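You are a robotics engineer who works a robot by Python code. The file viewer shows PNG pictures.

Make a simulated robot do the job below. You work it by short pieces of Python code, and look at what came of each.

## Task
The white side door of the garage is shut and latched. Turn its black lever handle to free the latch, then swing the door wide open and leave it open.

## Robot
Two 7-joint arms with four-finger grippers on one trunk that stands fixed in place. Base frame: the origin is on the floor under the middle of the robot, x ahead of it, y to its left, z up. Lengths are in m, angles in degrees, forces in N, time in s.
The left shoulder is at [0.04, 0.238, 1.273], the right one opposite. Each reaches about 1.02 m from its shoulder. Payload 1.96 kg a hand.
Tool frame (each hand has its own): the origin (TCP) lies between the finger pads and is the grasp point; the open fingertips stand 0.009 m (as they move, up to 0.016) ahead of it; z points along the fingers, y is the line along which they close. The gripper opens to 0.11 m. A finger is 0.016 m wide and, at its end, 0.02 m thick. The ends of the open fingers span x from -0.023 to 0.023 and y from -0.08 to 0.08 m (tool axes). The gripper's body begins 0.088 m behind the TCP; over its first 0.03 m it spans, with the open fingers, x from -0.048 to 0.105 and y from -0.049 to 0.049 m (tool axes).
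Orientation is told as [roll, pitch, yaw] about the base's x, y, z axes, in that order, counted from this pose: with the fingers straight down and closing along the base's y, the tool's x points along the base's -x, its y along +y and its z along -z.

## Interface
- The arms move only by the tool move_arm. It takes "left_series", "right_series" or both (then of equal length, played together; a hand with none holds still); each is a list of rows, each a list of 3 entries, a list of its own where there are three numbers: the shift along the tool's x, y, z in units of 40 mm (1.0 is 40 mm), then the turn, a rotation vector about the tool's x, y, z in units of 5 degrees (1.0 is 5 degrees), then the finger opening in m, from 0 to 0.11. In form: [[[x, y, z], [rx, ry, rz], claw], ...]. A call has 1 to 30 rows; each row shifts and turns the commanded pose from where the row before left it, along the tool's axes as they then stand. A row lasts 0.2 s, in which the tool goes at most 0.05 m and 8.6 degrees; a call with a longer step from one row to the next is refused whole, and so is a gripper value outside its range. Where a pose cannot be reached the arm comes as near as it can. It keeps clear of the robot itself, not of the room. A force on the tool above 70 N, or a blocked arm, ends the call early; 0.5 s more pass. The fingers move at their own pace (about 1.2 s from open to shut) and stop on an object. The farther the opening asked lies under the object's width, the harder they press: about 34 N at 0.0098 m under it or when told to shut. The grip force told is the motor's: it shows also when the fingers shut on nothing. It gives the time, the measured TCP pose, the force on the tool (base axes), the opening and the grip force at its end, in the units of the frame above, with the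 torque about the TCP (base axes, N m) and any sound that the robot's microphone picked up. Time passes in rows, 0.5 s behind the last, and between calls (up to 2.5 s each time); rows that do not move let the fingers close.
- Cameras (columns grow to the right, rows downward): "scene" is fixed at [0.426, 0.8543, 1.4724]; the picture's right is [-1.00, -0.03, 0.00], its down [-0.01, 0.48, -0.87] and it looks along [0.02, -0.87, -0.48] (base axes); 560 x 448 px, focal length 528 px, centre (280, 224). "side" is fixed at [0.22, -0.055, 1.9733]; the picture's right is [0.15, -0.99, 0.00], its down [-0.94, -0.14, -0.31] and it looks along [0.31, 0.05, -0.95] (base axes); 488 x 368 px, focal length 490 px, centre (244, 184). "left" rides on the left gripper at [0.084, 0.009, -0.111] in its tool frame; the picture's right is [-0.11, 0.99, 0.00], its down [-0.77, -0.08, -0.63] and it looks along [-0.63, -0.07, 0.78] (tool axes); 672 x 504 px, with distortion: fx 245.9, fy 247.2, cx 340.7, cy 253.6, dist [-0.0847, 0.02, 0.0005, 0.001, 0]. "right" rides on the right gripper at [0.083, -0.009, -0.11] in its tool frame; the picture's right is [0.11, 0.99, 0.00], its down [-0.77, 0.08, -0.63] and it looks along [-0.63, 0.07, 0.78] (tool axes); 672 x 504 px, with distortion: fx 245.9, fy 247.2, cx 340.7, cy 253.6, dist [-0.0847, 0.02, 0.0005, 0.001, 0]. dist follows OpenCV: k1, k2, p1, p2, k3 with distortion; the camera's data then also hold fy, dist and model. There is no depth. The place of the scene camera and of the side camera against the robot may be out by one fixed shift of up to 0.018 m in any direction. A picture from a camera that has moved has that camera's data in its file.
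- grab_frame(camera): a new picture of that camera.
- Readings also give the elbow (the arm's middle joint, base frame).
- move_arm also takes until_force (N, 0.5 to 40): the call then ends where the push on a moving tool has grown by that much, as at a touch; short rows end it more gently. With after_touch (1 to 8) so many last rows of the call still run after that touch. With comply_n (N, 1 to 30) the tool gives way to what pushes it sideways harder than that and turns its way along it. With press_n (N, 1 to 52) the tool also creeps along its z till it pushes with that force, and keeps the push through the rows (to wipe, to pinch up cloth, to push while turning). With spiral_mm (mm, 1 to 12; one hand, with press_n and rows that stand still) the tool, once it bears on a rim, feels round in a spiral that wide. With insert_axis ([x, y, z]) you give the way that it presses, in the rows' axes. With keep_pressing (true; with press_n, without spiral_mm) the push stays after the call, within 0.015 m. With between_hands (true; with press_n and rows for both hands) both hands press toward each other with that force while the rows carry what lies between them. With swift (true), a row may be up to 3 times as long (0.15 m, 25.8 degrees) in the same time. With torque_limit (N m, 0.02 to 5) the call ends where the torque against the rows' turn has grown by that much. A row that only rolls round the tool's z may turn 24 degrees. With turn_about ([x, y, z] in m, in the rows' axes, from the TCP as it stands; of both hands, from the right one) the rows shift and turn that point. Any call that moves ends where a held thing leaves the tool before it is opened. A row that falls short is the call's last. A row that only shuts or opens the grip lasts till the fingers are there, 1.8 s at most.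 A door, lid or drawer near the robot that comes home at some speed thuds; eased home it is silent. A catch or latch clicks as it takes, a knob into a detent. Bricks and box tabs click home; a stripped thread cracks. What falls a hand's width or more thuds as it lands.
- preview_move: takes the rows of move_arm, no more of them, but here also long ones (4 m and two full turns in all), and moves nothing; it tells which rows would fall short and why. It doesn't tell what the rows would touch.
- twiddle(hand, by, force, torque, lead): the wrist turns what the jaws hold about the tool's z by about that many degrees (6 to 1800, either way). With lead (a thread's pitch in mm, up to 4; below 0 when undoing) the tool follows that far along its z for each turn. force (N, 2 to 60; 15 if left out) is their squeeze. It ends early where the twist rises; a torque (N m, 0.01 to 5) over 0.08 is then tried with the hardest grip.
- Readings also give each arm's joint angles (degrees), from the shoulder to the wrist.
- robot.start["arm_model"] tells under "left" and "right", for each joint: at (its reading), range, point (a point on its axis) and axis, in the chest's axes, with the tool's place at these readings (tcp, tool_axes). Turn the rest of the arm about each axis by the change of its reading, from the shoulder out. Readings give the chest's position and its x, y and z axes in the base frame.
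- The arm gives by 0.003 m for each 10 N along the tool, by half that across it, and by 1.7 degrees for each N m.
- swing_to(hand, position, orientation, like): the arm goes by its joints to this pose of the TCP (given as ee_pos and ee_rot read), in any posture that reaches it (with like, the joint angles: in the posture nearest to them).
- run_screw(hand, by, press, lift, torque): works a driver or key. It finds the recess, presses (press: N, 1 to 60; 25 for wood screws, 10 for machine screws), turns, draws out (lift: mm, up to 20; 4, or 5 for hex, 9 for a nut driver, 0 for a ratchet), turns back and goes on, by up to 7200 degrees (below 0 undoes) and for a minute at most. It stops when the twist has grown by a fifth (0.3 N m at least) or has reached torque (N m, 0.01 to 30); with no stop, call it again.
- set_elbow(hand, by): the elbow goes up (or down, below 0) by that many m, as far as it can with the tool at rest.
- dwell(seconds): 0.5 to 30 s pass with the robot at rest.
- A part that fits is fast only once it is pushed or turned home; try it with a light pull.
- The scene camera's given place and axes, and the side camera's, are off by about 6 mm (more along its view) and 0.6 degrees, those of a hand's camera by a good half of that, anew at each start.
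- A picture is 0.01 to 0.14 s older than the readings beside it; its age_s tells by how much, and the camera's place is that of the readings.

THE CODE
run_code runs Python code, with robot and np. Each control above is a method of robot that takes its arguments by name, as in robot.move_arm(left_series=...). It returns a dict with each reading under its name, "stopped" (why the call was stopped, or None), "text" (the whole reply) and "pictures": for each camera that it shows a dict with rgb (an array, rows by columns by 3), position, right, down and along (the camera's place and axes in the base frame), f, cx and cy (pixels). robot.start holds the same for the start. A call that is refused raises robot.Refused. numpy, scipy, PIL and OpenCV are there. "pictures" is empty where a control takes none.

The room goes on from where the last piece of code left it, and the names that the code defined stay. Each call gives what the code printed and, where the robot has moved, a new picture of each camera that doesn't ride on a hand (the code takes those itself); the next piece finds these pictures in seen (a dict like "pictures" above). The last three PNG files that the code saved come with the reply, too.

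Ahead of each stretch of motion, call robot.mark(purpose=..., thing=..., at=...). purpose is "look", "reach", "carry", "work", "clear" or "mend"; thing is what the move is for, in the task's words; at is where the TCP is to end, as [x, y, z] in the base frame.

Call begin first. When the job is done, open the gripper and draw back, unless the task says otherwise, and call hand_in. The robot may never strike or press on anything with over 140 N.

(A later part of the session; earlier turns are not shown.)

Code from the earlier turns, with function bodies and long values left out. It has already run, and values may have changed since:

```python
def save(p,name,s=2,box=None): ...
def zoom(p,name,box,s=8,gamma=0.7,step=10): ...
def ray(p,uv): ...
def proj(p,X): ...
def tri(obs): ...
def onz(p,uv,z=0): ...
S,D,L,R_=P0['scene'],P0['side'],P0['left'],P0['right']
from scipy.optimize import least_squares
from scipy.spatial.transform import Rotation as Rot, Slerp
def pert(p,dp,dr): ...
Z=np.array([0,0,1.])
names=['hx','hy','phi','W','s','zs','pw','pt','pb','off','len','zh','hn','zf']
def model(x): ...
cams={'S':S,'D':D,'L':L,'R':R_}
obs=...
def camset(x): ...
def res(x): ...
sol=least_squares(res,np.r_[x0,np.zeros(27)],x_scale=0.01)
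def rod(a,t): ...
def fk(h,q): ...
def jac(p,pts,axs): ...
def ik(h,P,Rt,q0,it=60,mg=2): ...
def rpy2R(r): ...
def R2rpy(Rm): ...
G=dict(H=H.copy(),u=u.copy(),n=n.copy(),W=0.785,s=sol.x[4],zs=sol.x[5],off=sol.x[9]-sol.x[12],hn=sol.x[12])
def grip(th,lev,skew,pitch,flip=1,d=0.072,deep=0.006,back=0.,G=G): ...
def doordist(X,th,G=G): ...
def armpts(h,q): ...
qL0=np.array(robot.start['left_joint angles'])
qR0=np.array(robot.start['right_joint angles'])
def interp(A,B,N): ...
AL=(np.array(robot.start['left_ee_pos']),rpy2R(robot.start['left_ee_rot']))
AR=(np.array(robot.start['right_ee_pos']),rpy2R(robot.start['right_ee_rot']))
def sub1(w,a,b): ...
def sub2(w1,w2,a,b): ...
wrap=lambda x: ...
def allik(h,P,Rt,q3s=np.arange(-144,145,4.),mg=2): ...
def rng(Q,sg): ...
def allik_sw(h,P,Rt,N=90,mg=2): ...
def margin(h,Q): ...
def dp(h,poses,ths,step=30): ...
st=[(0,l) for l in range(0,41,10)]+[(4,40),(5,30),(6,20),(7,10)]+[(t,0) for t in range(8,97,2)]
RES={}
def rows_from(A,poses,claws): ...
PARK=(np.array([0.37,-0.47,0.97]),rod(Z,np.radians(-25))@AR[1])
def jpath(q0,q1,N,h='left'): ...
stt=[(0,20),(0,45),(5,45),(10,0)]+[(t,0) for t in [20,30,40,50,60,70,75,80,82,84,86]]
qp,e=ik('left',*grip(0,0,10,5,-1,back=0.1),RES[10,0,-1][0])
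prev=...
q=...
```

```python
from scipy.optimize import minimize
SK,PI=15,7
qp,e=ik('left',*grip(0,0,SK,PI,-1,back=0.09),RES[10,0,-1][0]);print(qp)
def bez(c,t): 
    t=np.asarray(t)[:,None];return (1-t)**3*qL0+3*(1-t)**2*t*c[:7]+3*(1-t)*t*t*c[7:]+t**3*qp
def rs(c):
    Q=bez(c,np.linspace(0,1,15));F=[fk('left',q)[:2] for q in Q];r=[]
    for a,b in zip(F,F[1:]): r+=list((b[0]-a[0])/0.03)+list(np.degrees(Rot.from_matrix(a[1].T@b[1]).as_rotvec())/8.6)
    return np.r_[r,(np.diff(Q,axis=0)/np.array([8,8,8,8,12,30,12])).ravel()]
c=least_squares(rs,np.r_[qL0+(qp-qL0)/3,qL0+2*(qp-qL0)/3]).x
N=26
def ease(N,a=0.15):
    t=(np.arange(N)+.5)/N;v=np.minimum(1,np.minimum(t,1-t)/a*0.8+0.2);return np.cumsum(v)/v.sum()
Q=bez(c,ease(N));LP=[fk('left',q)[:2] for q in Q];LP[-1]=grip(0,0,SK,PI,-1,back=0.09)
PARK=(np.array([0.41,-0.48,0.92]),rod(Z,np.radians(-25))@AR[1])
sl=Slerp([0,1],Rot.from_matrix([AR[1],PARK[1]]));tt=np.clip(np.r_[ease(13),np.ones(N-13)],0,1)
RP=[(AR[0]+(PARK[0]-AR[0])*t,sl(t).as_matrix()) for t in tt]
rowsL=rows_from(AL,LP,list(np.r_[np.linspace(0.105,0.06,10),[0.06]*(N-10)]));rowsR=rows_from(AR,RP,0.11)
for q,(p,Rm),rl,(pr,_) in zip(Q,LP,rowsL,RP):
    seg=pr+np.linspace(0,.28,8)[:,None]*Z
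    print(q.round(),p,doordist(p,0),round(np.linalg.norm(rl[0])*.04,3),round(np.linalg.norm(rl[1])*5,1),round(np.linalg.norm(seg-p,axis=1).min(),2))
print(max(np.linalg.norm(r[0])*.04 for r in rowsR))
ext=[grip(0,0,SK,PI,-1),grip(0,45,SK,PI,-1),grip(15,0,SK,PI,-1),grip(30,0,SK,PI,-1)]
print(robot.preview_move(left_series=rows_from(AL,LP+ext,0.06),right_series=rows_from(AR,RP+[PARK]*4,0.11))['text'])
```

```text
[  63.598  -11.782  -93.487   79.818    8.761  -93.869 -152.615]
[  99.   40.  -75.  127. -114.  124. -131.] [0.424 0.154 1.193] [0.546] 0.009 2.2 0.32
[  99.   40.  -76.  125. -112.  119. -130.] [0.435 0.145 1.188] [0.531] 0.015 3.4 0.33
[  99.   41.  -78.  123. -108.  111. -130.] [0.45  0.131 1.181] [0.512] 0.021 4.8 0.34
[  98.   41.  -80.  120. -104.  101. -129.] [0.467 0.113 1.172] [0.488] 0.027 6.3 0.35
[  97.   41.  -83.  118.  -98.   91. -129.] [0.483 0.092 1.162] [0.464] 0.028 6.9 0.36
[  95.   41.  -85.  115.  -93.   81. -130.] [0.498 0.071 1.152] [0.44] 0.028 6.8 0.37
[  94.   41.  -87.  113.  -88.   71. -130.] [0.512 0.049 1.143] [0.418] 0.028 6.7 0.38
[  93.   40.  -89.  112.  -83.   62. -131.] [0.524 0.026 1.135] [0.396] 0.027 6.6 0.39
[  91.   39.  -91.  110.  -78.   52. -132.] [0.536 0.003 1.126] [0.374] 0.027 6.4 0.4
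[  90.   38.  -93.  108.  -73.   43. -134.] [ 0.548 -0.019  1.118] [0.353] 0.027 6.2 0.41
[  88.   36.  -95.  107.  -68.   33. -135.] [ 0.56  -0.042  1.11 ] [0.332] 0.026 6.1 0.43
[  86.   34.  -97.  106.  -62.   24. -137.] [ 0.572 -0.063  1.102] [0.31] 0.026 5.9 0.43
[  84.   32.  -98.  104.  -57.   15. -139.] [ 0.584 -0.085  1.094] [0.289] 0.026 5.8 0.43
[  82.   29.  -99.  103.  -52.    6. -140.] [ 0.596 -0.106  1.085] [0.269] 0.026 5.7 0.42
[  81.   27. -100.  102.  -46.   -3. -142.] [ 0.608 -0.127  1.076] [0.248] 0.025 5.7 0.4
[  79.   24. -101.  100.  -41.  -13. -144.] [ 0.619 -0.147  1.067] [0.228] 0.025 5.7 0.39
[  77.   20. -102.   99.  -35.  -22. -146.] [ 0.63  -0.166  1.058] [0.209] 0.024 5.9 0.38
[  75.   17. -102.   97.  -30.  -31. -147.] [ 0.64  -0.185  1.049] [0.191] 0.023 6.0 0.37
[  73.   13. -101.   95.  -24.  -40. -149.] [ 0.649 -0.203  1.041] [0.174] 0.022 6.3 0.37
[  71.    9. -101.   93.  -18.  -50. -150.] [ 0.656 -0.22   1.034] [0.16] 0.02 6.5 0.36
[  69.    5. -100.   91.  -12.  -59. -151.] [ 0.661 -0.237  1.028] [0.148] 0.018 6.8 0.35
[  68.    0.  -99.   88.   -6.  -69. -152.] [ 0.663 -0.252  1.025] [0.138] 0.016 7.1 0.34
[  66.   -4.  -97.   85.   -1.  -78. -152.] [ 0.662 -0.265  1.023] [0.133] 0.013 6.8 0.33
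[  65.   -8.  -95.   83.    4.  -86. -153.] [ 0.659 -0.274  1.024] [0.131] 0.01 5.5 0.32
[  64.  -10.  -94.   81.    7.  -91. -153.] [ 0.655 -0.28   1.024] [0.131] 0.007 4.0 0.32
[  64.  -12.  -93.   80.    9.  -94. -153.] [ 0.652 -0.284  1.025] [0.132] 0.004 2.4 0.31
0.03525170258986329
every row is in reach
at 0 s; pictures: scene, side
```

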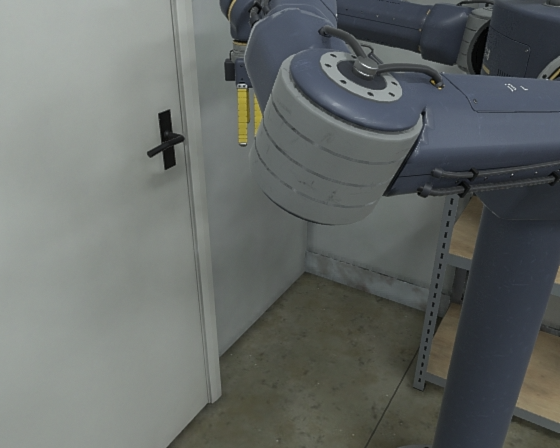

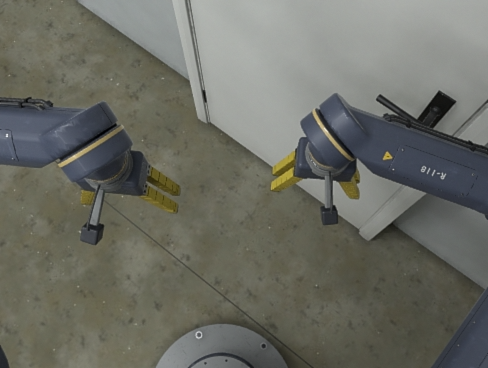

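```python
def show(r,h='left'):
    print('stopped:',r['stopped'],'t',r['clock'])
    for k in ['ee_pos','ee_rot','force','moment','finger_gap','grasp_force','joint angles','elbow']: print(' ',k,r[h+'_'+k])
def pose(r,h='left'): return np.array(r[h+'_ee_pos']),rpy2R(r[h+'_ee_rot'])
robot.mark(purpose='reach',thing='black lever handle',at=LP[-1][0].tolist())
r=robot.move_arm(left_series=rowsL,right_series=rowsR)
print(r['text']);print(LP[-1][0],R2rpy(LP[-1][1]))
P1={c:robot.grab_frame(camera=c)['pictures'][c] for c in ['scene','side','left','right']}
save(P1['left'],'l.png',1.5);save(P1['right'],'r.png',1.5)
```

```text
clock: 7.2
left_ee_pos: [0.6532, -0.2836, 1.0255]
left_ee_rot: [-83.1, -1.9, 75.7]
left_force: [0.4, -1.0, 0.7]
left_moment: [0.03, -0.01, 0.0]
left_finger_gap: 0.061
left_grasp_force: 3.0
left_joint angles: [68.5, -12.4, -99.4, 79.7, 14.8, -96.3, -145.7]
left_elbow: [0.4338, 0.1113, 1.1109]
right_ee_pos: [0.4096, -0.4804, 0.9196]
right_ee_rot: [0.1, 0.2, -22.4]
right_force: [0.1, 0.0, -0.2]
right_moment: [0.03, 0.0, 0.03]
right_finger_gap: 0.1102
right_grasp_force: 0.1
right_joint angles: [73.4, 81.0, -92.3, 119.7, -127.9, 89.5, -143.8]
right_elbow: [0.1377, -0.6694, 1.2436]
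left joints allow a turn about the tool's z of: [60.0, -120.0]
right joints allow a turn about the tool's z of: [320.0, -30.0]
chest position: [-0.0001, -0.0, 1.2721]
chest axes: [[1.0, 0.0, 0.0], [0.0, 1.0, 0.0002], [0.0, -0.0002, 1.0]]
[ 0.652 -0.284  1.025] [-83.236  -1.808  75.533]
at 7 s; pictures: scene, side, l.png, r.png
```

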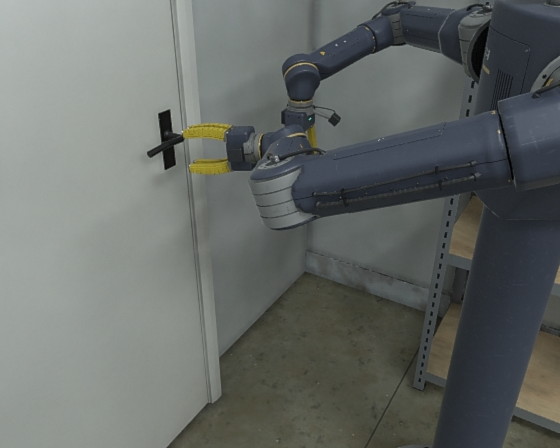

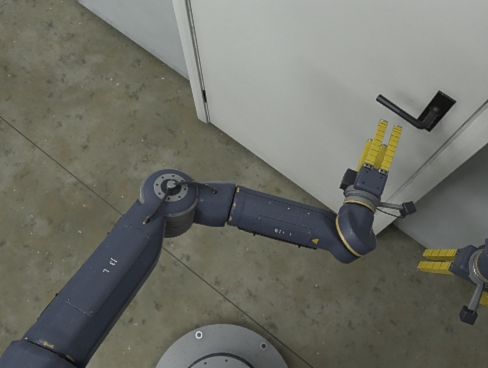

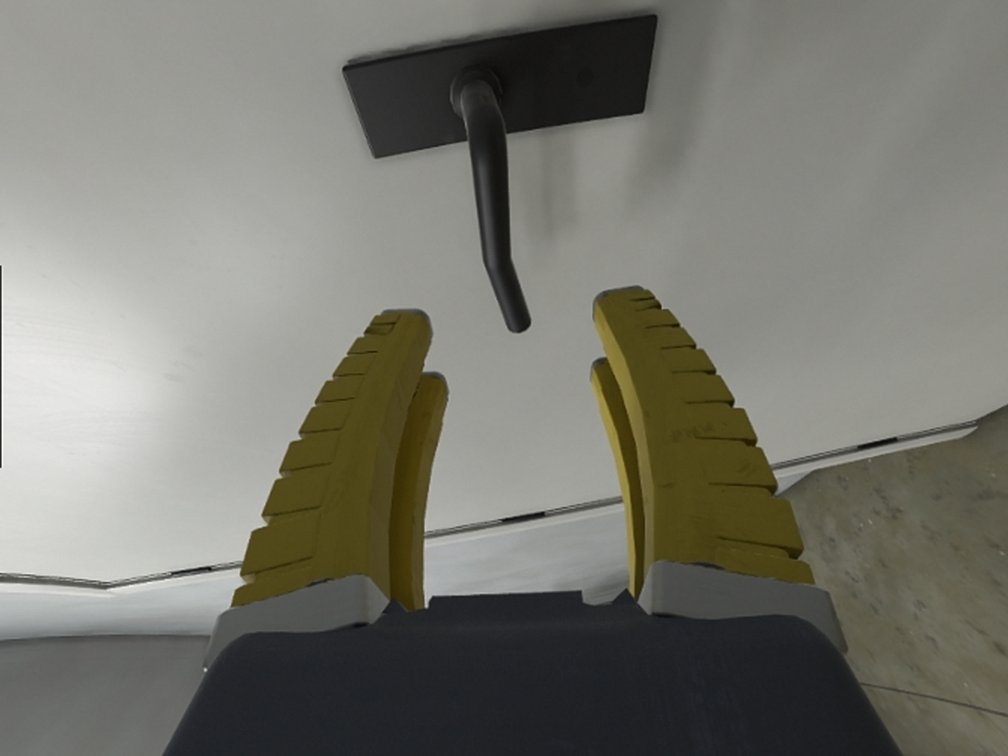

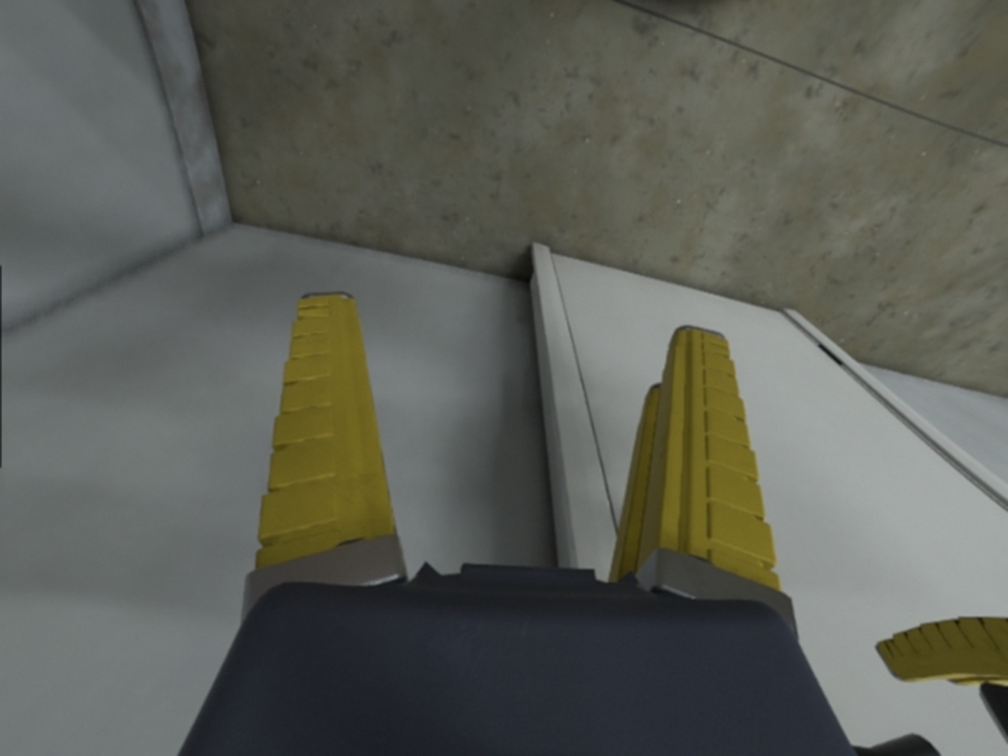

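```python
zoom(P1['left'],'a.png',(215,0,455,235),4,gamma=0.6,step=20)
zoom(P1['side'],'b.png',(360,70,470,170),9)
zoom(P1['left'],'c.png',(60,260,672,410),2,step=40)
```

```text
at 7 s; pictures: a.png, b.png, c.png
```

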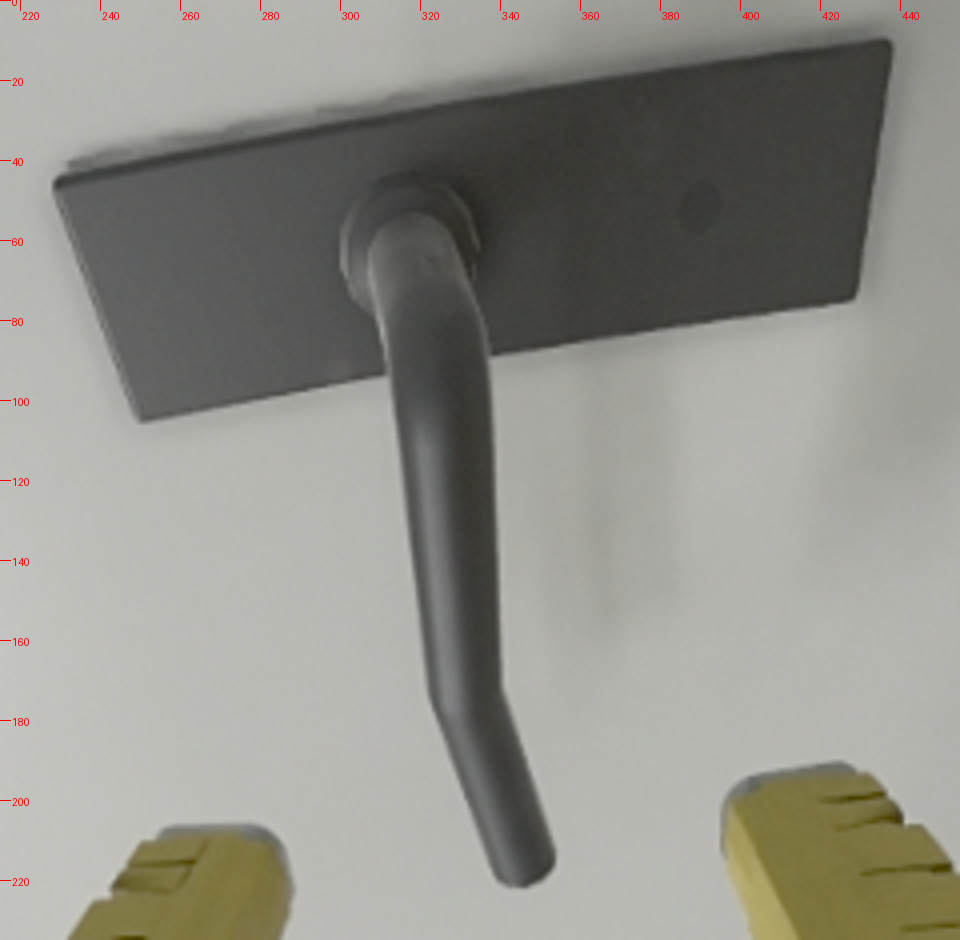

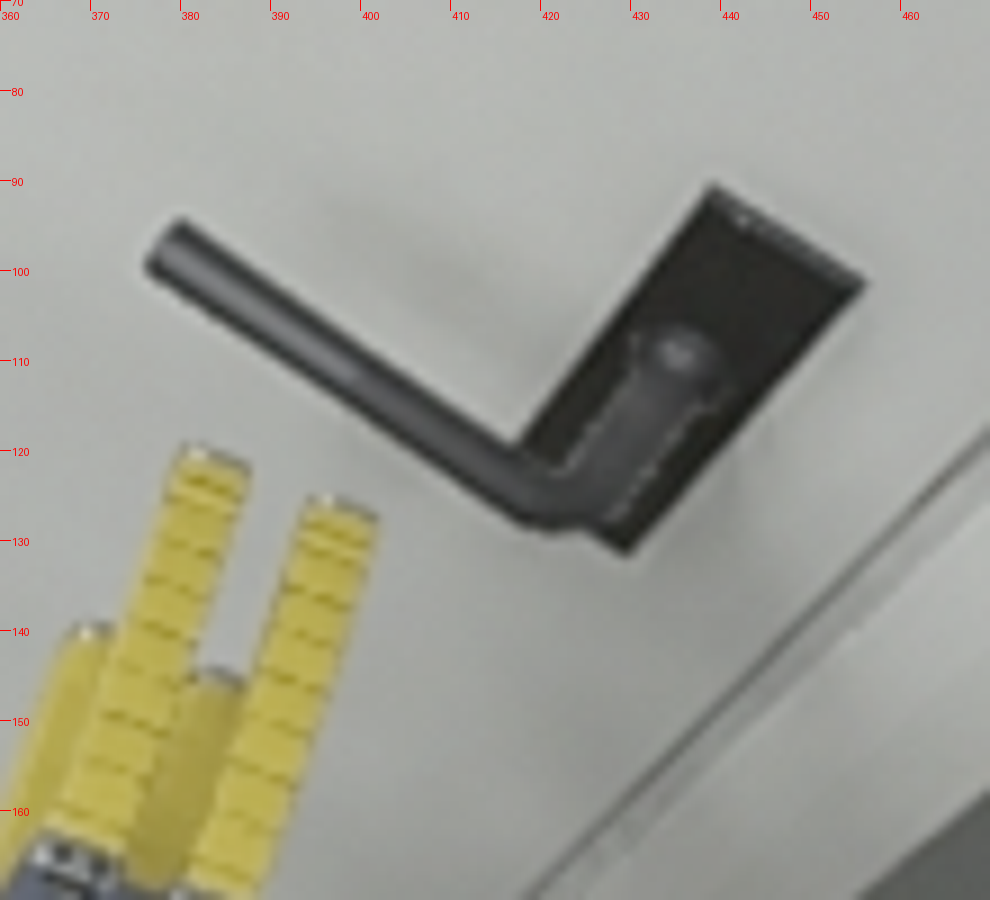

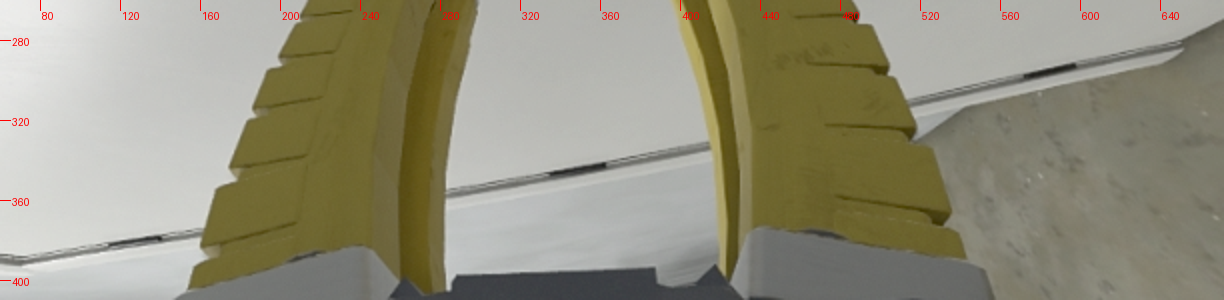

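```python
def pertc(p,dp,dr):
    B=np.stack([p['right'],p['down'],p['along']],1);return pert(p,B@dp,B@dr)
names2=names+['ztip','kd','zk','zh2','zh3','offtip']
def model2(x):
    hx,hy,phi,W,s,zs,pw,pt,pb,off,ln,zh,hn,zf,ztip,kd,zk,zh2,zh3,offtip=x[:20]
    M,u,n,H=model(x);f=lambda a,b,c:H+a*u+(b-hn)*n+c*Z
    M.update(tip=f(s-ln,off+offtip,zs+ztip),kink=f(s-kd,off,zs+zk),h2=H+zh2*Z,h3=H+zh3*Z,rose=f(s,.007,zs))
    return M,u,n,H
def camset2(x):
    C={}
    for i,k in enumerate('SDLR'):
        c=x[23+6*i:29+6*i]
        C[k]=pertc(cams[k],c[:3],c[3:])
        if k in 'SD': C[k]['position']=C[k]['position']+x[20:23]
        if k=='L': C['L1']=pertc(P1['left'],c[:3],c[3:]+x[47:50])
        if k=='R': C['R1']=pertc(P1['right'],c[:3],c[3:]+x[50:53])
    return C
obs2=obs+[('TL','L1',(249.7,105.5),1),('TR','L1',(228.5,45.5),1.2),('BR','L1',(438.3,10),1.2),('BL','L1',(429.3,74.7),1),('rose','L1',(317.5,61.5),2),('tip','L1',(346,216),1.5),('kink','L1',(331.3,173),2),('kink','S',(168,144),1.),('kink','D',(400.5,112.5),2),('BR','D',(429.7,132),.7),('elb','D',(423,125.5),2),
('hinge','L1',(584.7,295.3),1),('h2','L1',(349,344.5),1),('h3','L1',(127.5,380.7),1),('hinge','R1',(831/1.5,355/1.5),1),('fR','R1',(551/1.5,253/1.5),1.5),('fL','R1',(781/1.5,311/1.5),1.5)]
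def res2(x):
    M,_,_,_=model2(x);C=camset2(x);r=[]
    for nme,c,uv,sg in obs2: r+=list((proj(C[c],M[nme])-uv)/sg)
    r+=list(x[20:23]/0.008)
    for i,k in enumerate('SDLR'):
        c=x[23+6*i:29+6*i];f=1 if k in 'SD' else .55
        r+=list(c[:3]/(.004*f))+list(c[3:]/np.radians(.4*f))
    r+=[(x[12]-.005)/.004,(x[13]-.008)/.004,x[19]/.003]+list(x[47:53]/.002)
    return np.array(r)
sol2=least_squares(res2,np.r_[sol.x[:14],-.005,.06,0,1,1.75,0,np.zeros(33)],x_scale=0.01)
sd=np.sqrt(np.diag(np.linalg.inv(sol2.jac.T@sol2.jac)))
for i,k in enumerate(names2): print(k,round(sol2.x[i],4),round(sd[i],4))
print(np.degrees(sol2.x[2]),sol2.cost,len(obs2));M2,u2,n2,H2=model2(sol2.x);np.set_printoptions(precision=4);print(M2);C2=camset2(sol2.x)
print('dia at kink',18/246*(M2['kink']-C2['L1']['position'])@C2['L1']['along'])
```

```text
hx 1.0989 0.0034
hy 0.2338 0.003
phi -2.0839 0.0044
W 0.7825 0.0041
s 0.7211 0.0036
zs 1.0175 0.0018
pw 0.0406 0.0006
pt 0.0591 0.0012
pb 0.0896 0.0013
off 0.0577 0.0016
len 0.1154 0.0011
zh 0.2487 0.005
hn 0.0027 0.0026
zf 0.007 0.0036
ztip -0.0038 0.0015
kd 0.059 0.0017
zk 0.004 0.0017
zh2 1.0482 0.0036
zh3 1.7923 0.0059
offtip -0.0044 0.0017
-119.39962786303116 12.596489080784668 46
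{'TL': array([ 0.7547, -0.3766,  1.0765]), 'TR': array([ 0.7348, -0.412 ,  1.0765]), 'BL': array([ 0.7547, -0.3766,  0.9279]), 'BR': array([ 0.7348, -0.412 ,  0.9279]), 'rose': array([ 0.7412, -0.3923,  1.0175]), 'tip': array([ 0.7576, -0.2691,  1.0136]), 'elb': array([ 0.7039, -0.3656,  1.0175]), 'hinge': array([1.0989, 0.2338, 0.2487]), 'fL': array([1.0998, 0.2298, 0.007 ]), 'fR': array([ 0.7172, -0.4493,  0.007 ]), 'kink': array([ 0.7261, -0.3161,  1.0215]), 'h2': array([1.0989, 0.2338, 1.0482]), 'h3': array([1.0989, 0.2338, 1.7923])}
dia at kink 0.013930170689587866
at 7 s; pictures: none, as the robot has not moved
```

```python
x=sol2.x
G.update(H=H2.copy(),u=u2.copy(),n=n2.copy(),W=0.785,s=x[4],zs=x[5],off=x[9]-x[12]-0.001,hn=x[12])
def gp(th,lev,back=0.,d=0.074,deep=0.008,roll=5):
    H,u,n=G['H'],G['u'],G['n']
    Rm=rod(n,np.radians(roll))@grip(0,0,SK,PI,-1)[1]
    sp=H+G['s']*u+G['off']*n+G['zs']*Z
    P=sp-d*u+0.002*Z+(deep-back)*Rm[:,2]
    Rl=rod(n,np.radians(lev));P=sp+Rl@(P-sp);Rm=Rl@Rm
    Rd=rod(Z,-np.radians(th));return H+Rd@(P-H),Rd@Rm
CL=LP[-1]
print(gp(0,0)[0],gp(0,40)[0])
stt=[(0,0),(0,15),(0,30),(0,40),(0,50),(3,45),(6,25),(9,0)]+[(t,0) for t in list(range(15,81,5))+[82,84,86]]
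print(robot.preview_move(left_series=rows_from(CL,[gp(a,b) for a,b in stt],0.06))['text']);print({i+1:s for i,s in enumerate(stt)})
```

```text
[ 0.742  -0.3055  1.0184] [ 0.7335 -0.3205  0.9693]
left hand would fall short: row 25 (row 25: joint 6 at its end (1 is at the shoulder); short by 0.015 m and 2.0 degrees; no clear posture reaches the last pose from here; it does with the tool turned by [21.0, -7.0, 20.0] degrees about the base axes)
{1: (0, 0), 2: (0, 15), 3: (0, 30), 4: (0, 40), 5: (0, 50), 6: (3, 45), 7: (6, 25), 8: (9, 0), 9: (15, 0), 10: (20, 0), 11: (25, 0), 12: (30, 0), 13: (35, 0), 14: (40, 0), 15: (45, 0), 16: (50, 0), 17: (55, 0), 18: (60, 0), 19: (65, 0), 20: (70, 0), 21: (75, 0), 22: (80, 0), 23: (82, 0), 24: (84, 0), 25: (86, 0)}
at 7 s; pictures: scene, side
```

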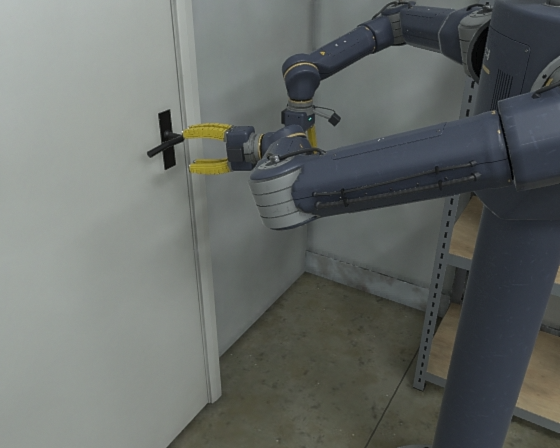

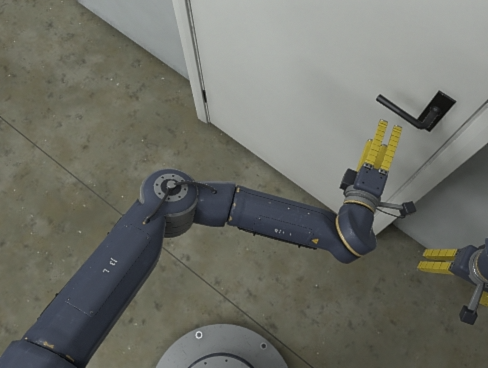

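```python
def lerp(A,B,ts):
    sl=Slerp([0,1],Rot.from_matrix([A[1],B[1]]));return [(A[0]+(B[0]-A[0])*t,sl(min(t,1)).as_matrix()) for t in ts]
CL=(CL[0]+np.array([0.0008,0,0.0004]),CL[1])
ps=lerp(CL,gp(0,0),ease(7,0.35))+[gp(0,0)]
robot.mark(purpose='reach',thing='black lever handle',at=ps[-1][0].tolist())
r=robot.move_arm(left_series=rows_from(CL,ps,[0.055,0.05,0.045,0.045,0.045,0.045,0.045,0.0]));CL=ps[-1]
print(r['text']);print(CL[0],R2rpy(CL[1]))
P2={c:robot.grab_frame(camera=c)['pictures'][c] for c in ['scene','side','left']}
save(P2['left'],'l.png',1.5);zoom(P2['side'],'b.png',(350,60,470,170),7);zoom(P2['scene'],'a.png',(130,90,250,190),7)
```

```text
clock: 10.2
left_ee_pos: [0.7415, -0.305, 1.0187]
left_ee_rot: [-81.9, 3.1, 75.4]
left_force: [4.3, -1.9, 0.3]
left_moment: [-0.01, -0.03, -0.09]
left_finger_gap: 0.012
left_grasp_force: 32.8
left_joint angles: [72.2, -17.7, -102.1, 58.1, 11.2, -74.1, -144.2]
left_elbow: [0.4346, 0.0748, 1.1384]
right_ee_pos: [0.4097, -0.4804, 0.9196]
right_ee_rot: [0.1, 0.3, -22.4]
right_force: [-0.3, 0.2, 0.0]
right_moment: [-0.01, -0.01, 0.01]
right_finger_gap: 0.1102
right_grasp_force: 0.1
right_joint angles: [73.4, 81.0, -92.3, 119.7, -127.9, 89.5, -143.8]
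right_elbow: [0.1377, -0.6694, 1.2436]
left joints allow a turn about the tool's z of: [40.0, -110.0]
chest position: [0.0001, 0.0001, 1.2721]
chest axes: [[1.0, -0.0001, -0.0001], [0.0001, 1.0, 0.0001], [0.0001, -0.0001, 1.0]]
[ 0.742  -0.3055  1.0184] [-81.9509   3.0246  75.5072]
at 10 s; pictures: scene, side, l.png, b.png, a.png
```

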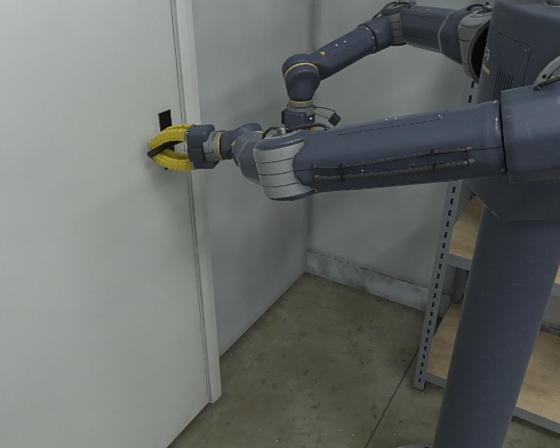

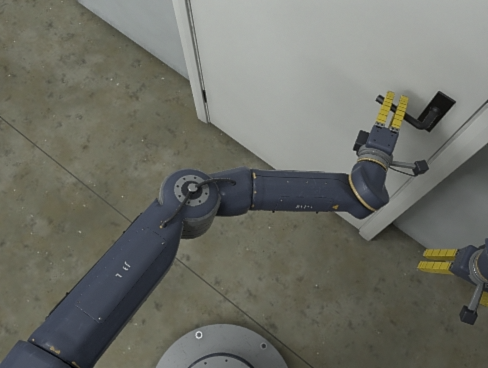

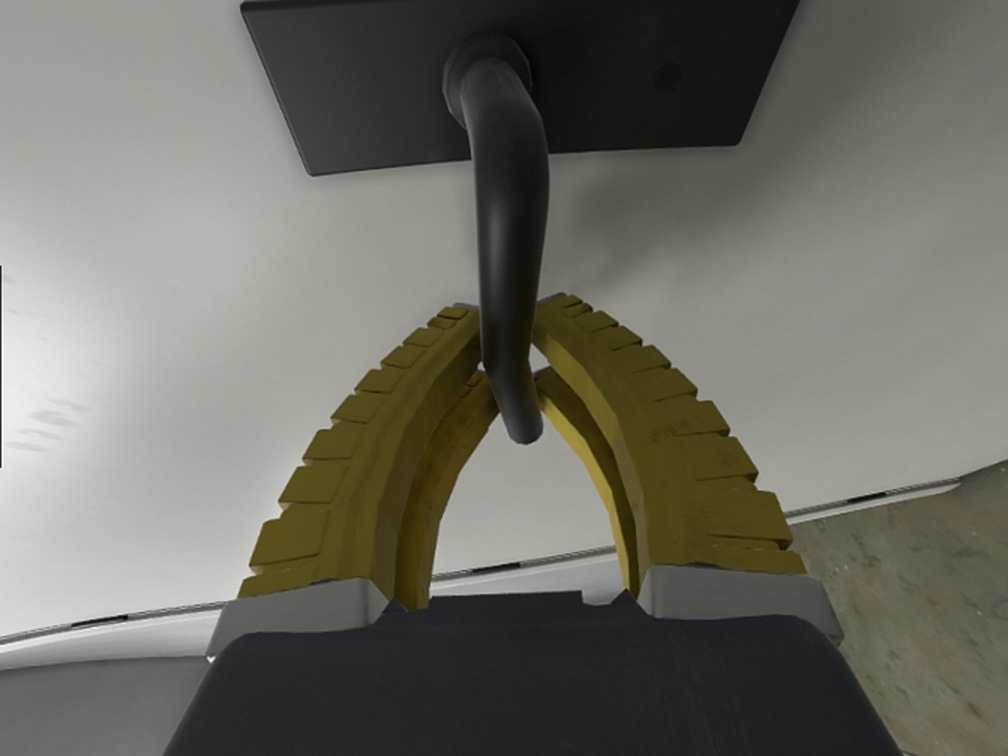

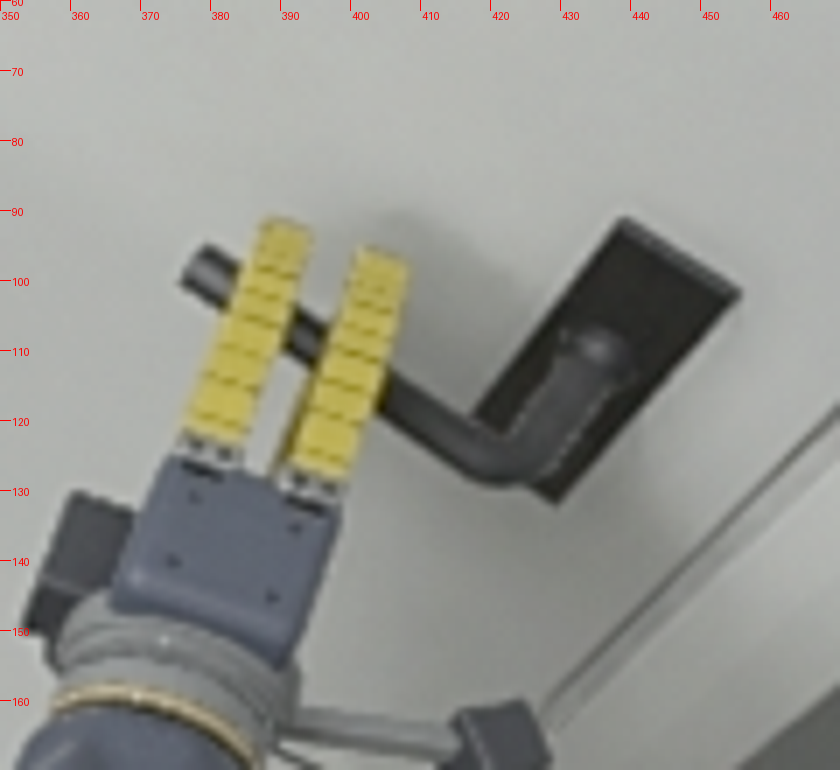

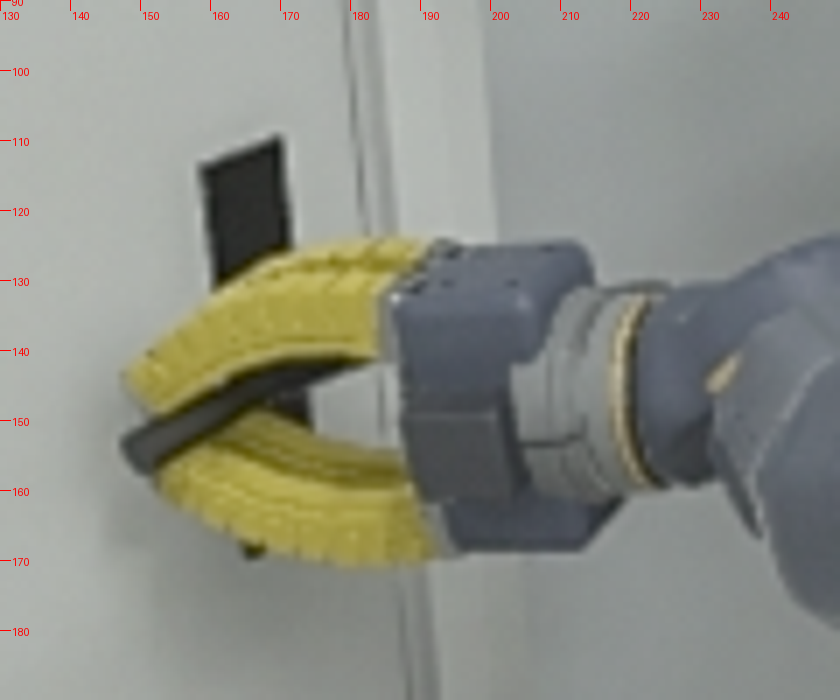

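```python
ps=[gp(0,a) for a in [2,5,8.5,12,15.5,19,22.5,25.5,28,30]]
robot.mark(purpose='work',thing='black lever handle',at=ps[-1][0].tolist())
r=robot.move_arm(left_series=rows_from(CL,ps,0.0),until_force=32);CL=ps[-1]
print(r['text']);print(CL[0],R2rpy(CL[1]))
P3={c:robot.grab_frame(camera=c)['pictures'][c] for c in ['scene','side','left']}
save(P3['left'],'l.png',1.5)
```

```text
clock: 13.0
left_ee_pos: [0.7378, -0.3137, 0.9808]
left_ee_rot: [-73.2, 32.0, 78.1]
left_force: [0.9, 1.2, 1.3]
left_moment: [0.02, 0.07, -0.08]
left_finger_gap: 0.0
left_grasp_force: 27.2
left_joint angles: [66.8, -15.9, -94.6, 57.7, 7.3, -63.5, -127.3]
left_elbow: [0.4209, 0.085, 1.109]
right_ee_pos: [0.4097, -0.4803, 0.9196]
right_ee_rot: [0.1, 0.2, -22.4]
right_force: [-0.1, -0.1, 0.4]
right_moment: [-0.03, 0.01, -0.02]
right_finger_gap: 0.1102
right_grasp_force: 0.1
right_joint angles: [73.4, 81.0, -92.3, 119.7, -127.9, 89.5, -143.8]
right_elbow: [0.1377, -0.6694, 1.2436]
left joints allow a turn about the tool's z of: [70.0, -80.0]
chest position: [-0.0001, 0.0002, 1.2721]
chest axes: [[1.0, 0.0, 0.0], [0.0, 1.0, 0.0], [0.0, 0.0, 1.0]]
stopped in row 10 (left hand): the held thing left the tool; the commanded pose is now the measured one
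[ 0.7372 -0.314   0.9803] [-73.2383  31.8835  78.2103]
at 13 s; pictures: scene, side, l.png
```

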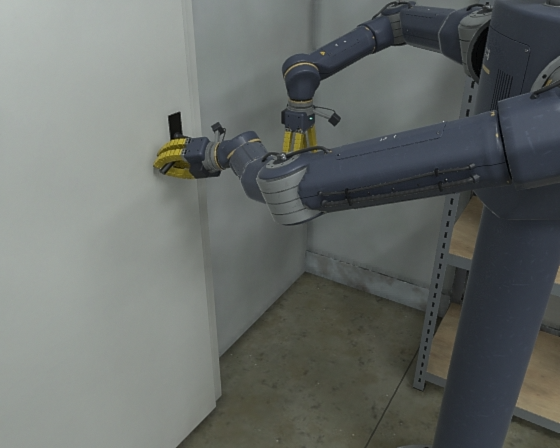

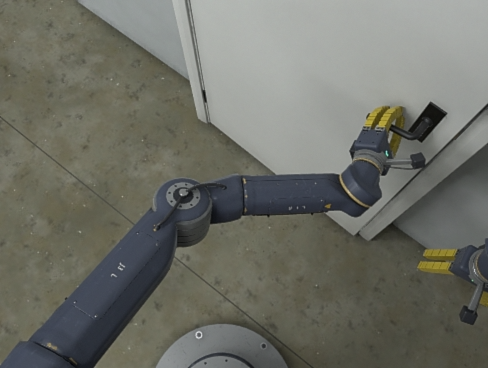

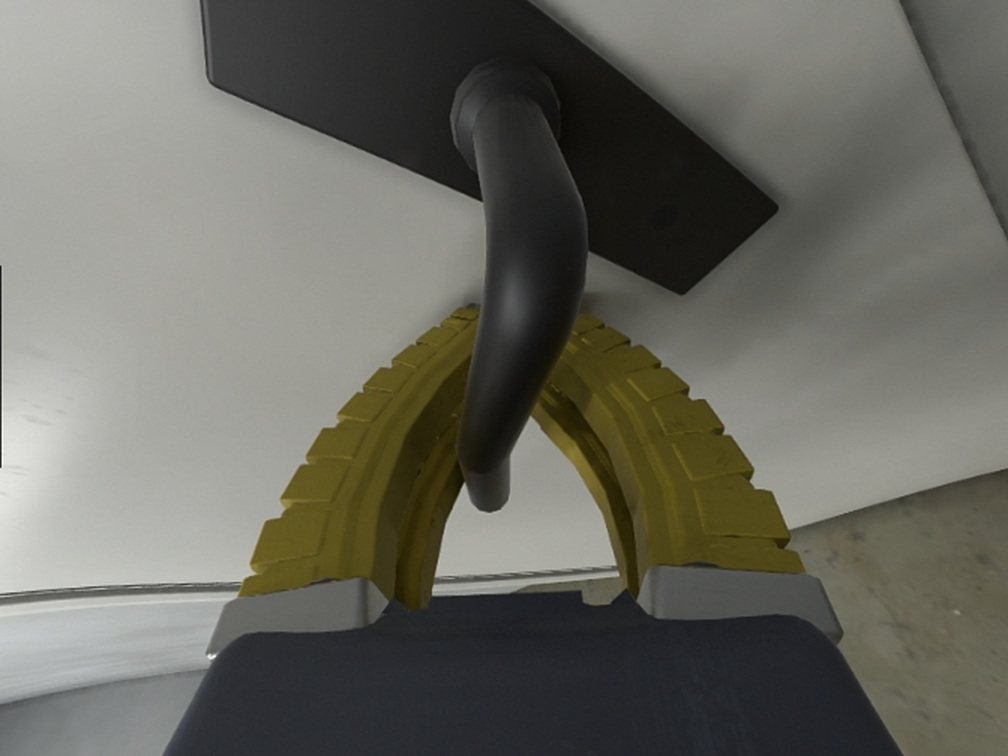

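```python
rr=robot.grab_frame(camera='left');print(rr['text'])
P4={c:robot.grab_frame(camera=c)['pictures'][c] for c in ['scene','side','left']}
save(P4['left'],'l.png',1.5);zoom(P4['side'],'b.png',(330,70,488,260),5);zoom(P4['scene'],'a.png',(130,90,250,200),7)
```

```text
taken
at 13 s; pictures: l.png, b.png, a.png
```

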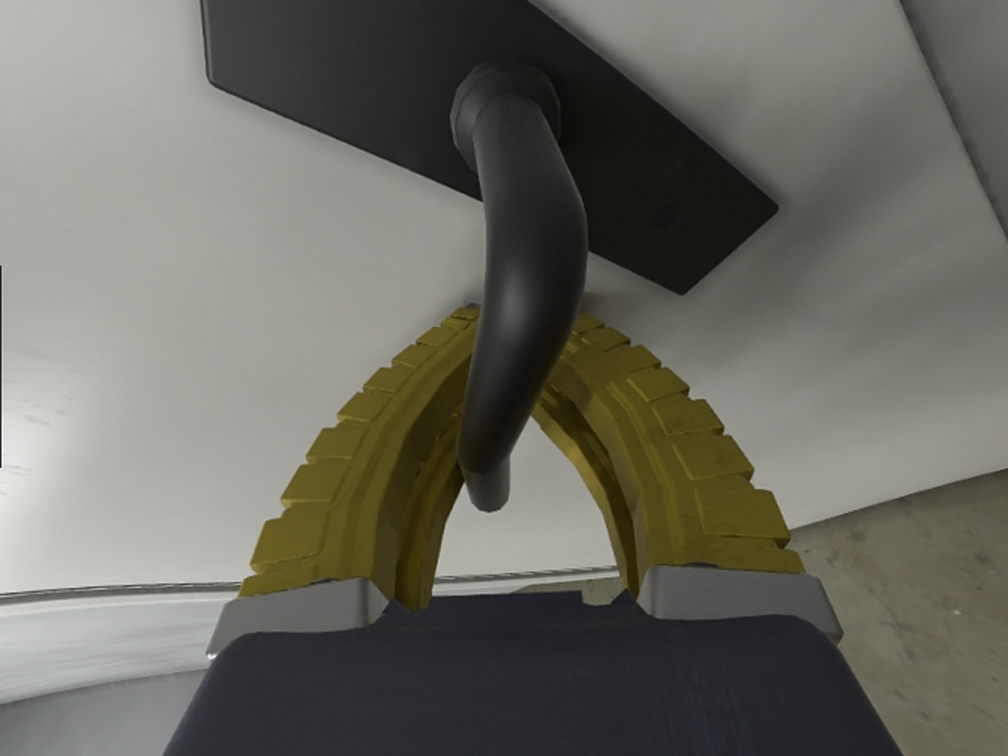

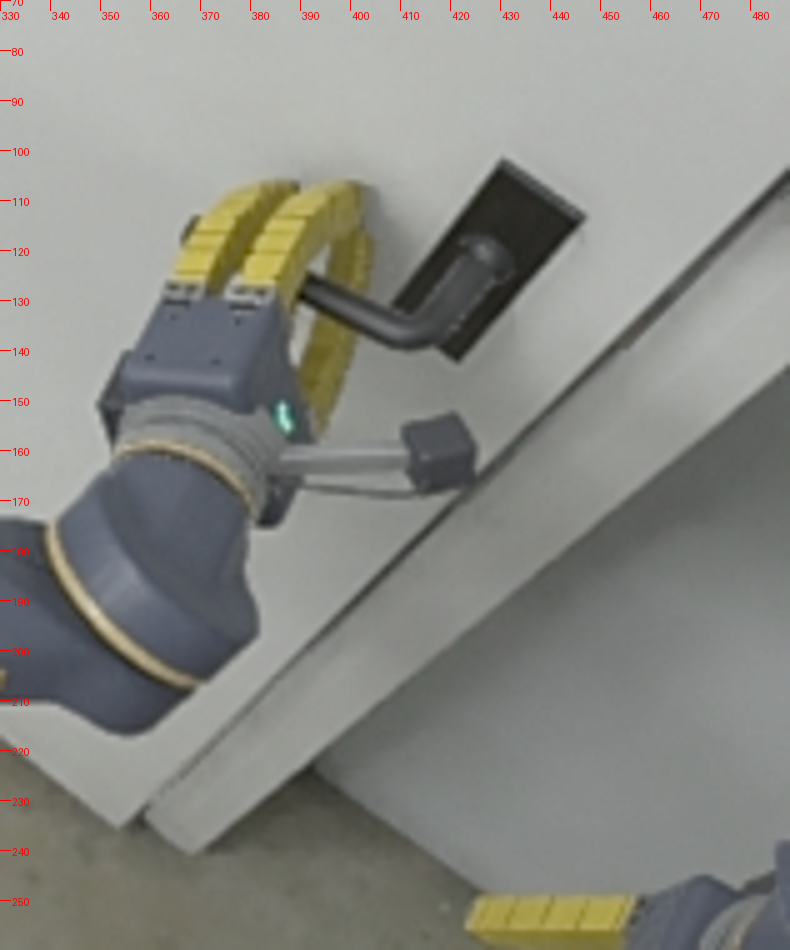

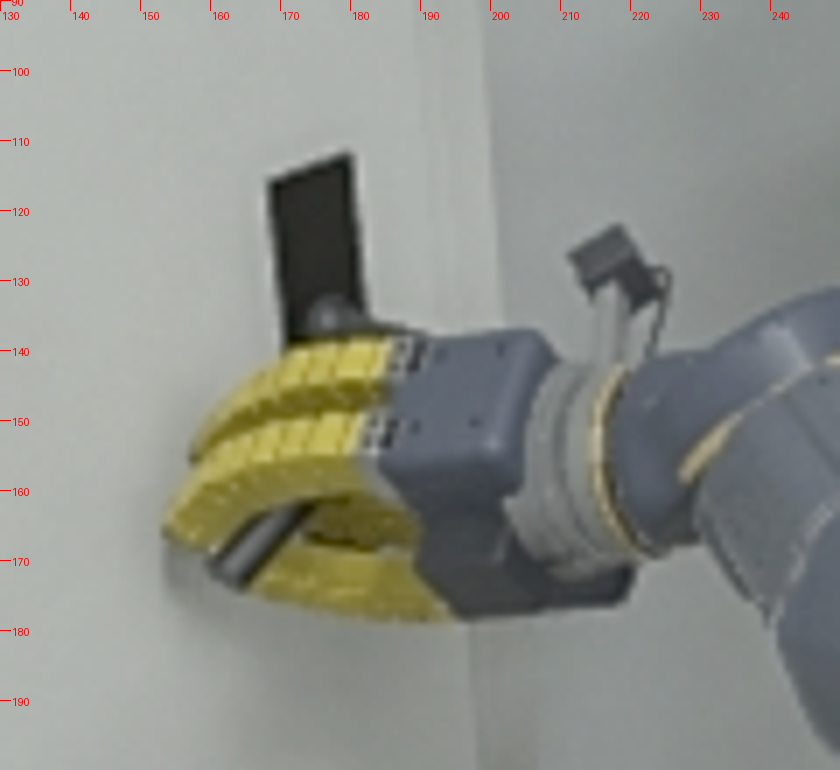

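```python
xs=sol2.x
def calL(p): return pertc(p,xs[35:38],xs[38:41])
def doorpt(k,th,lev=0):
    X=M2[k]
    if k in('tip','kink'):
        sp=M2['rose'];X=sp+rod(n2,np.radians(lev))@(X-sp)
    return H2+rod(Z,-np.radians(th))@(X-H2)
L4=calL(P4['left'])
o=[('TL',C2['D'],(430.3,101.5)),('TR',C2['D'],(447.2,113)),('BR',C2['D'],(421.5,142.5)),('TL',C2['S'],(168,115.7)),('TR',C2['S'],(180,111.7)),('TL',L4,(208/1.5,82/1.5)),('BL',L4,(682/1.5,295/1.5)),('BR',L4,(779/1.5,208/1.5)),('tip',L4,(489/1.5,497/1.5)),('tip',C2['S'],(162.5,172.7))]
s_=least_squares(lambda v:np.concatenate([proj(c,doorpt(k,*v))-uv for k,c,uv in o]),[2,25]);print(s_.x,s_.fun.round(1))
Pm,Rm=pose(r)
for k in ['kink','tip']: print(k,'now in tool',Rm.T@(doorpt(k,*s_.x)-Pm),'at grasp',gp(0,0)[1].T@(M2[k]-gp(0,0)[0]))
print('tcp to door',doordist(Pm,s_.x[0])+G['hn'])
L2=calL(P2['left'])
for k,uv in [('TL',(310,176)),('TR',(241,5)),('BL',(740,144)),('tip',(527,430)),('h2',(496,568))]: print(k,proj(L2,M2[k])*1.5-uv)
```

```text
[ 2.6243 20.8159] [ 0.1  0.2  0.2  0.5  0.4 -0.2  0.3 -0.2  0.1 -0.5  1.4  3.5 -0.8  0.3 -1.4  0.6 -0.  -0.6 -0.1 -0.1]
kink now in tool [ 0.006  -0.007  -0.0436] at grasp [ 0.0143 -0.0006 -0.013 ]
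tip now in tool [-0.047  -0.0139 -0.0234] at grasp [-0.0394  0.0018  0.0063]
tcp to door [0.0186]
TL [-3.1851 -7.3743]
TR [ -6.9881 -12.0924]
BL [ 0.0529 -6.6467]
tip [-3.9661 -1.3125]
h2 [0.5584 0.1501]
at 13 s; pictures: none, as the robot has not moved
```

```python
CL=pose(r)
def sm(t): t=np.clip(t,0,1);return t*t*(3-2*t)
def prof(N,a,b):
    k=np.arange(N)+1;v=np.minimum(1,np.minimum(k/a,(N+0.6-k)/b));return np.cumsum(v)/v.sum()
ths=36*prof(30,14,8);levs=30*(1-sm((ths-3.5)/12))
ps=[gp(a,b) for a,b in zip(ths,levs)]
rows=rows_from(CL,ps,0.0)
print(ths.round(1),max(np.linalg.norm(x[0])*.04 for x in rows),max(np.linalg.norm(x[1])*5 for x in rows))
pv=robot.preview_move(left_series=rows)['text'];print(pv)
if pv.startswith('every'):
    robot.mark(purpose='work',thing='white side door',at=ps[-1][0].tolist())
    r=robot.move_arm(left_series=rows);CL=ps[-1] if not r['stopped'] else pose(r)
    print(r['text']);print(ps[-1][0],R2rpy(ps[-1][1]))
    P5={c:robot.grab_frame(camera=c)['pictures'][c] for c in ['scene','side','left','right']}
    save(P5['left'],'l.png',1.5);save(P5['right'],'r.png',1.5)
```

```text
[ 0.1  0.4  0.8  1.3  2.   2.8  3.7  4.7  5.9  7.2  8.7 10.2 11.9 13.8 15.6 17.4 19.3 21.1 23.  24.8 26.6 28.5 30.2 31.7 33.  34.1 34.9 35.5 35.9
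 36. ] 0.021670394580435733 6.146947789550889
every row is in reach
clock: 19.3
left_ee_pos: [0.4926, 0.0076, 1.0185]
left_ee_rot: [-82.1, 3.0, 39.5]
left_force: [-0.8, -0.3, 0.6]
left_moment: [-0.01, -0.03, 0.0]
left_finger_gap: 0.0
left_grasp_force: 24.6
left_joint angles: [79.5, 39.0, -122.2, 132.8, -24.7, -60.5, -140.0]
left_elbow: [0.3917, 0.4927, 1.1885]
right_ee_pos: [0.4096, -0.4804, 0.9196]
right_ee_rot: [0.2, 0.2, -22.4]
right_force: [-0.7, 0.3, 0.2]
right_moment: [0.01, -0.02, 0.01]
right_finger_gap: 0.1102
right_grasp_force: 0.0
right_joint angles: [73.3, 81.0, -92.3, 119.7, -127.9, 89.5, -143.8]
right_elbow: [0.1377, -0.6694, 1.2436]
left joints allow a turn about the tool's z of: [60.0, -360.0]
chest position: [-0.0001, 0.0001, 1.2721]
chest axes: [[1.0, 0.0, 0.0], [0.0, 1.0, 0.0001], [0.0, -0.0001, 1.0]]
heard: thud
[0.4931 0.0073 1.0184] [-81.9509   3.0246  39.5072]
at 19 s; pictures: scene, side, l.png, r.png
```

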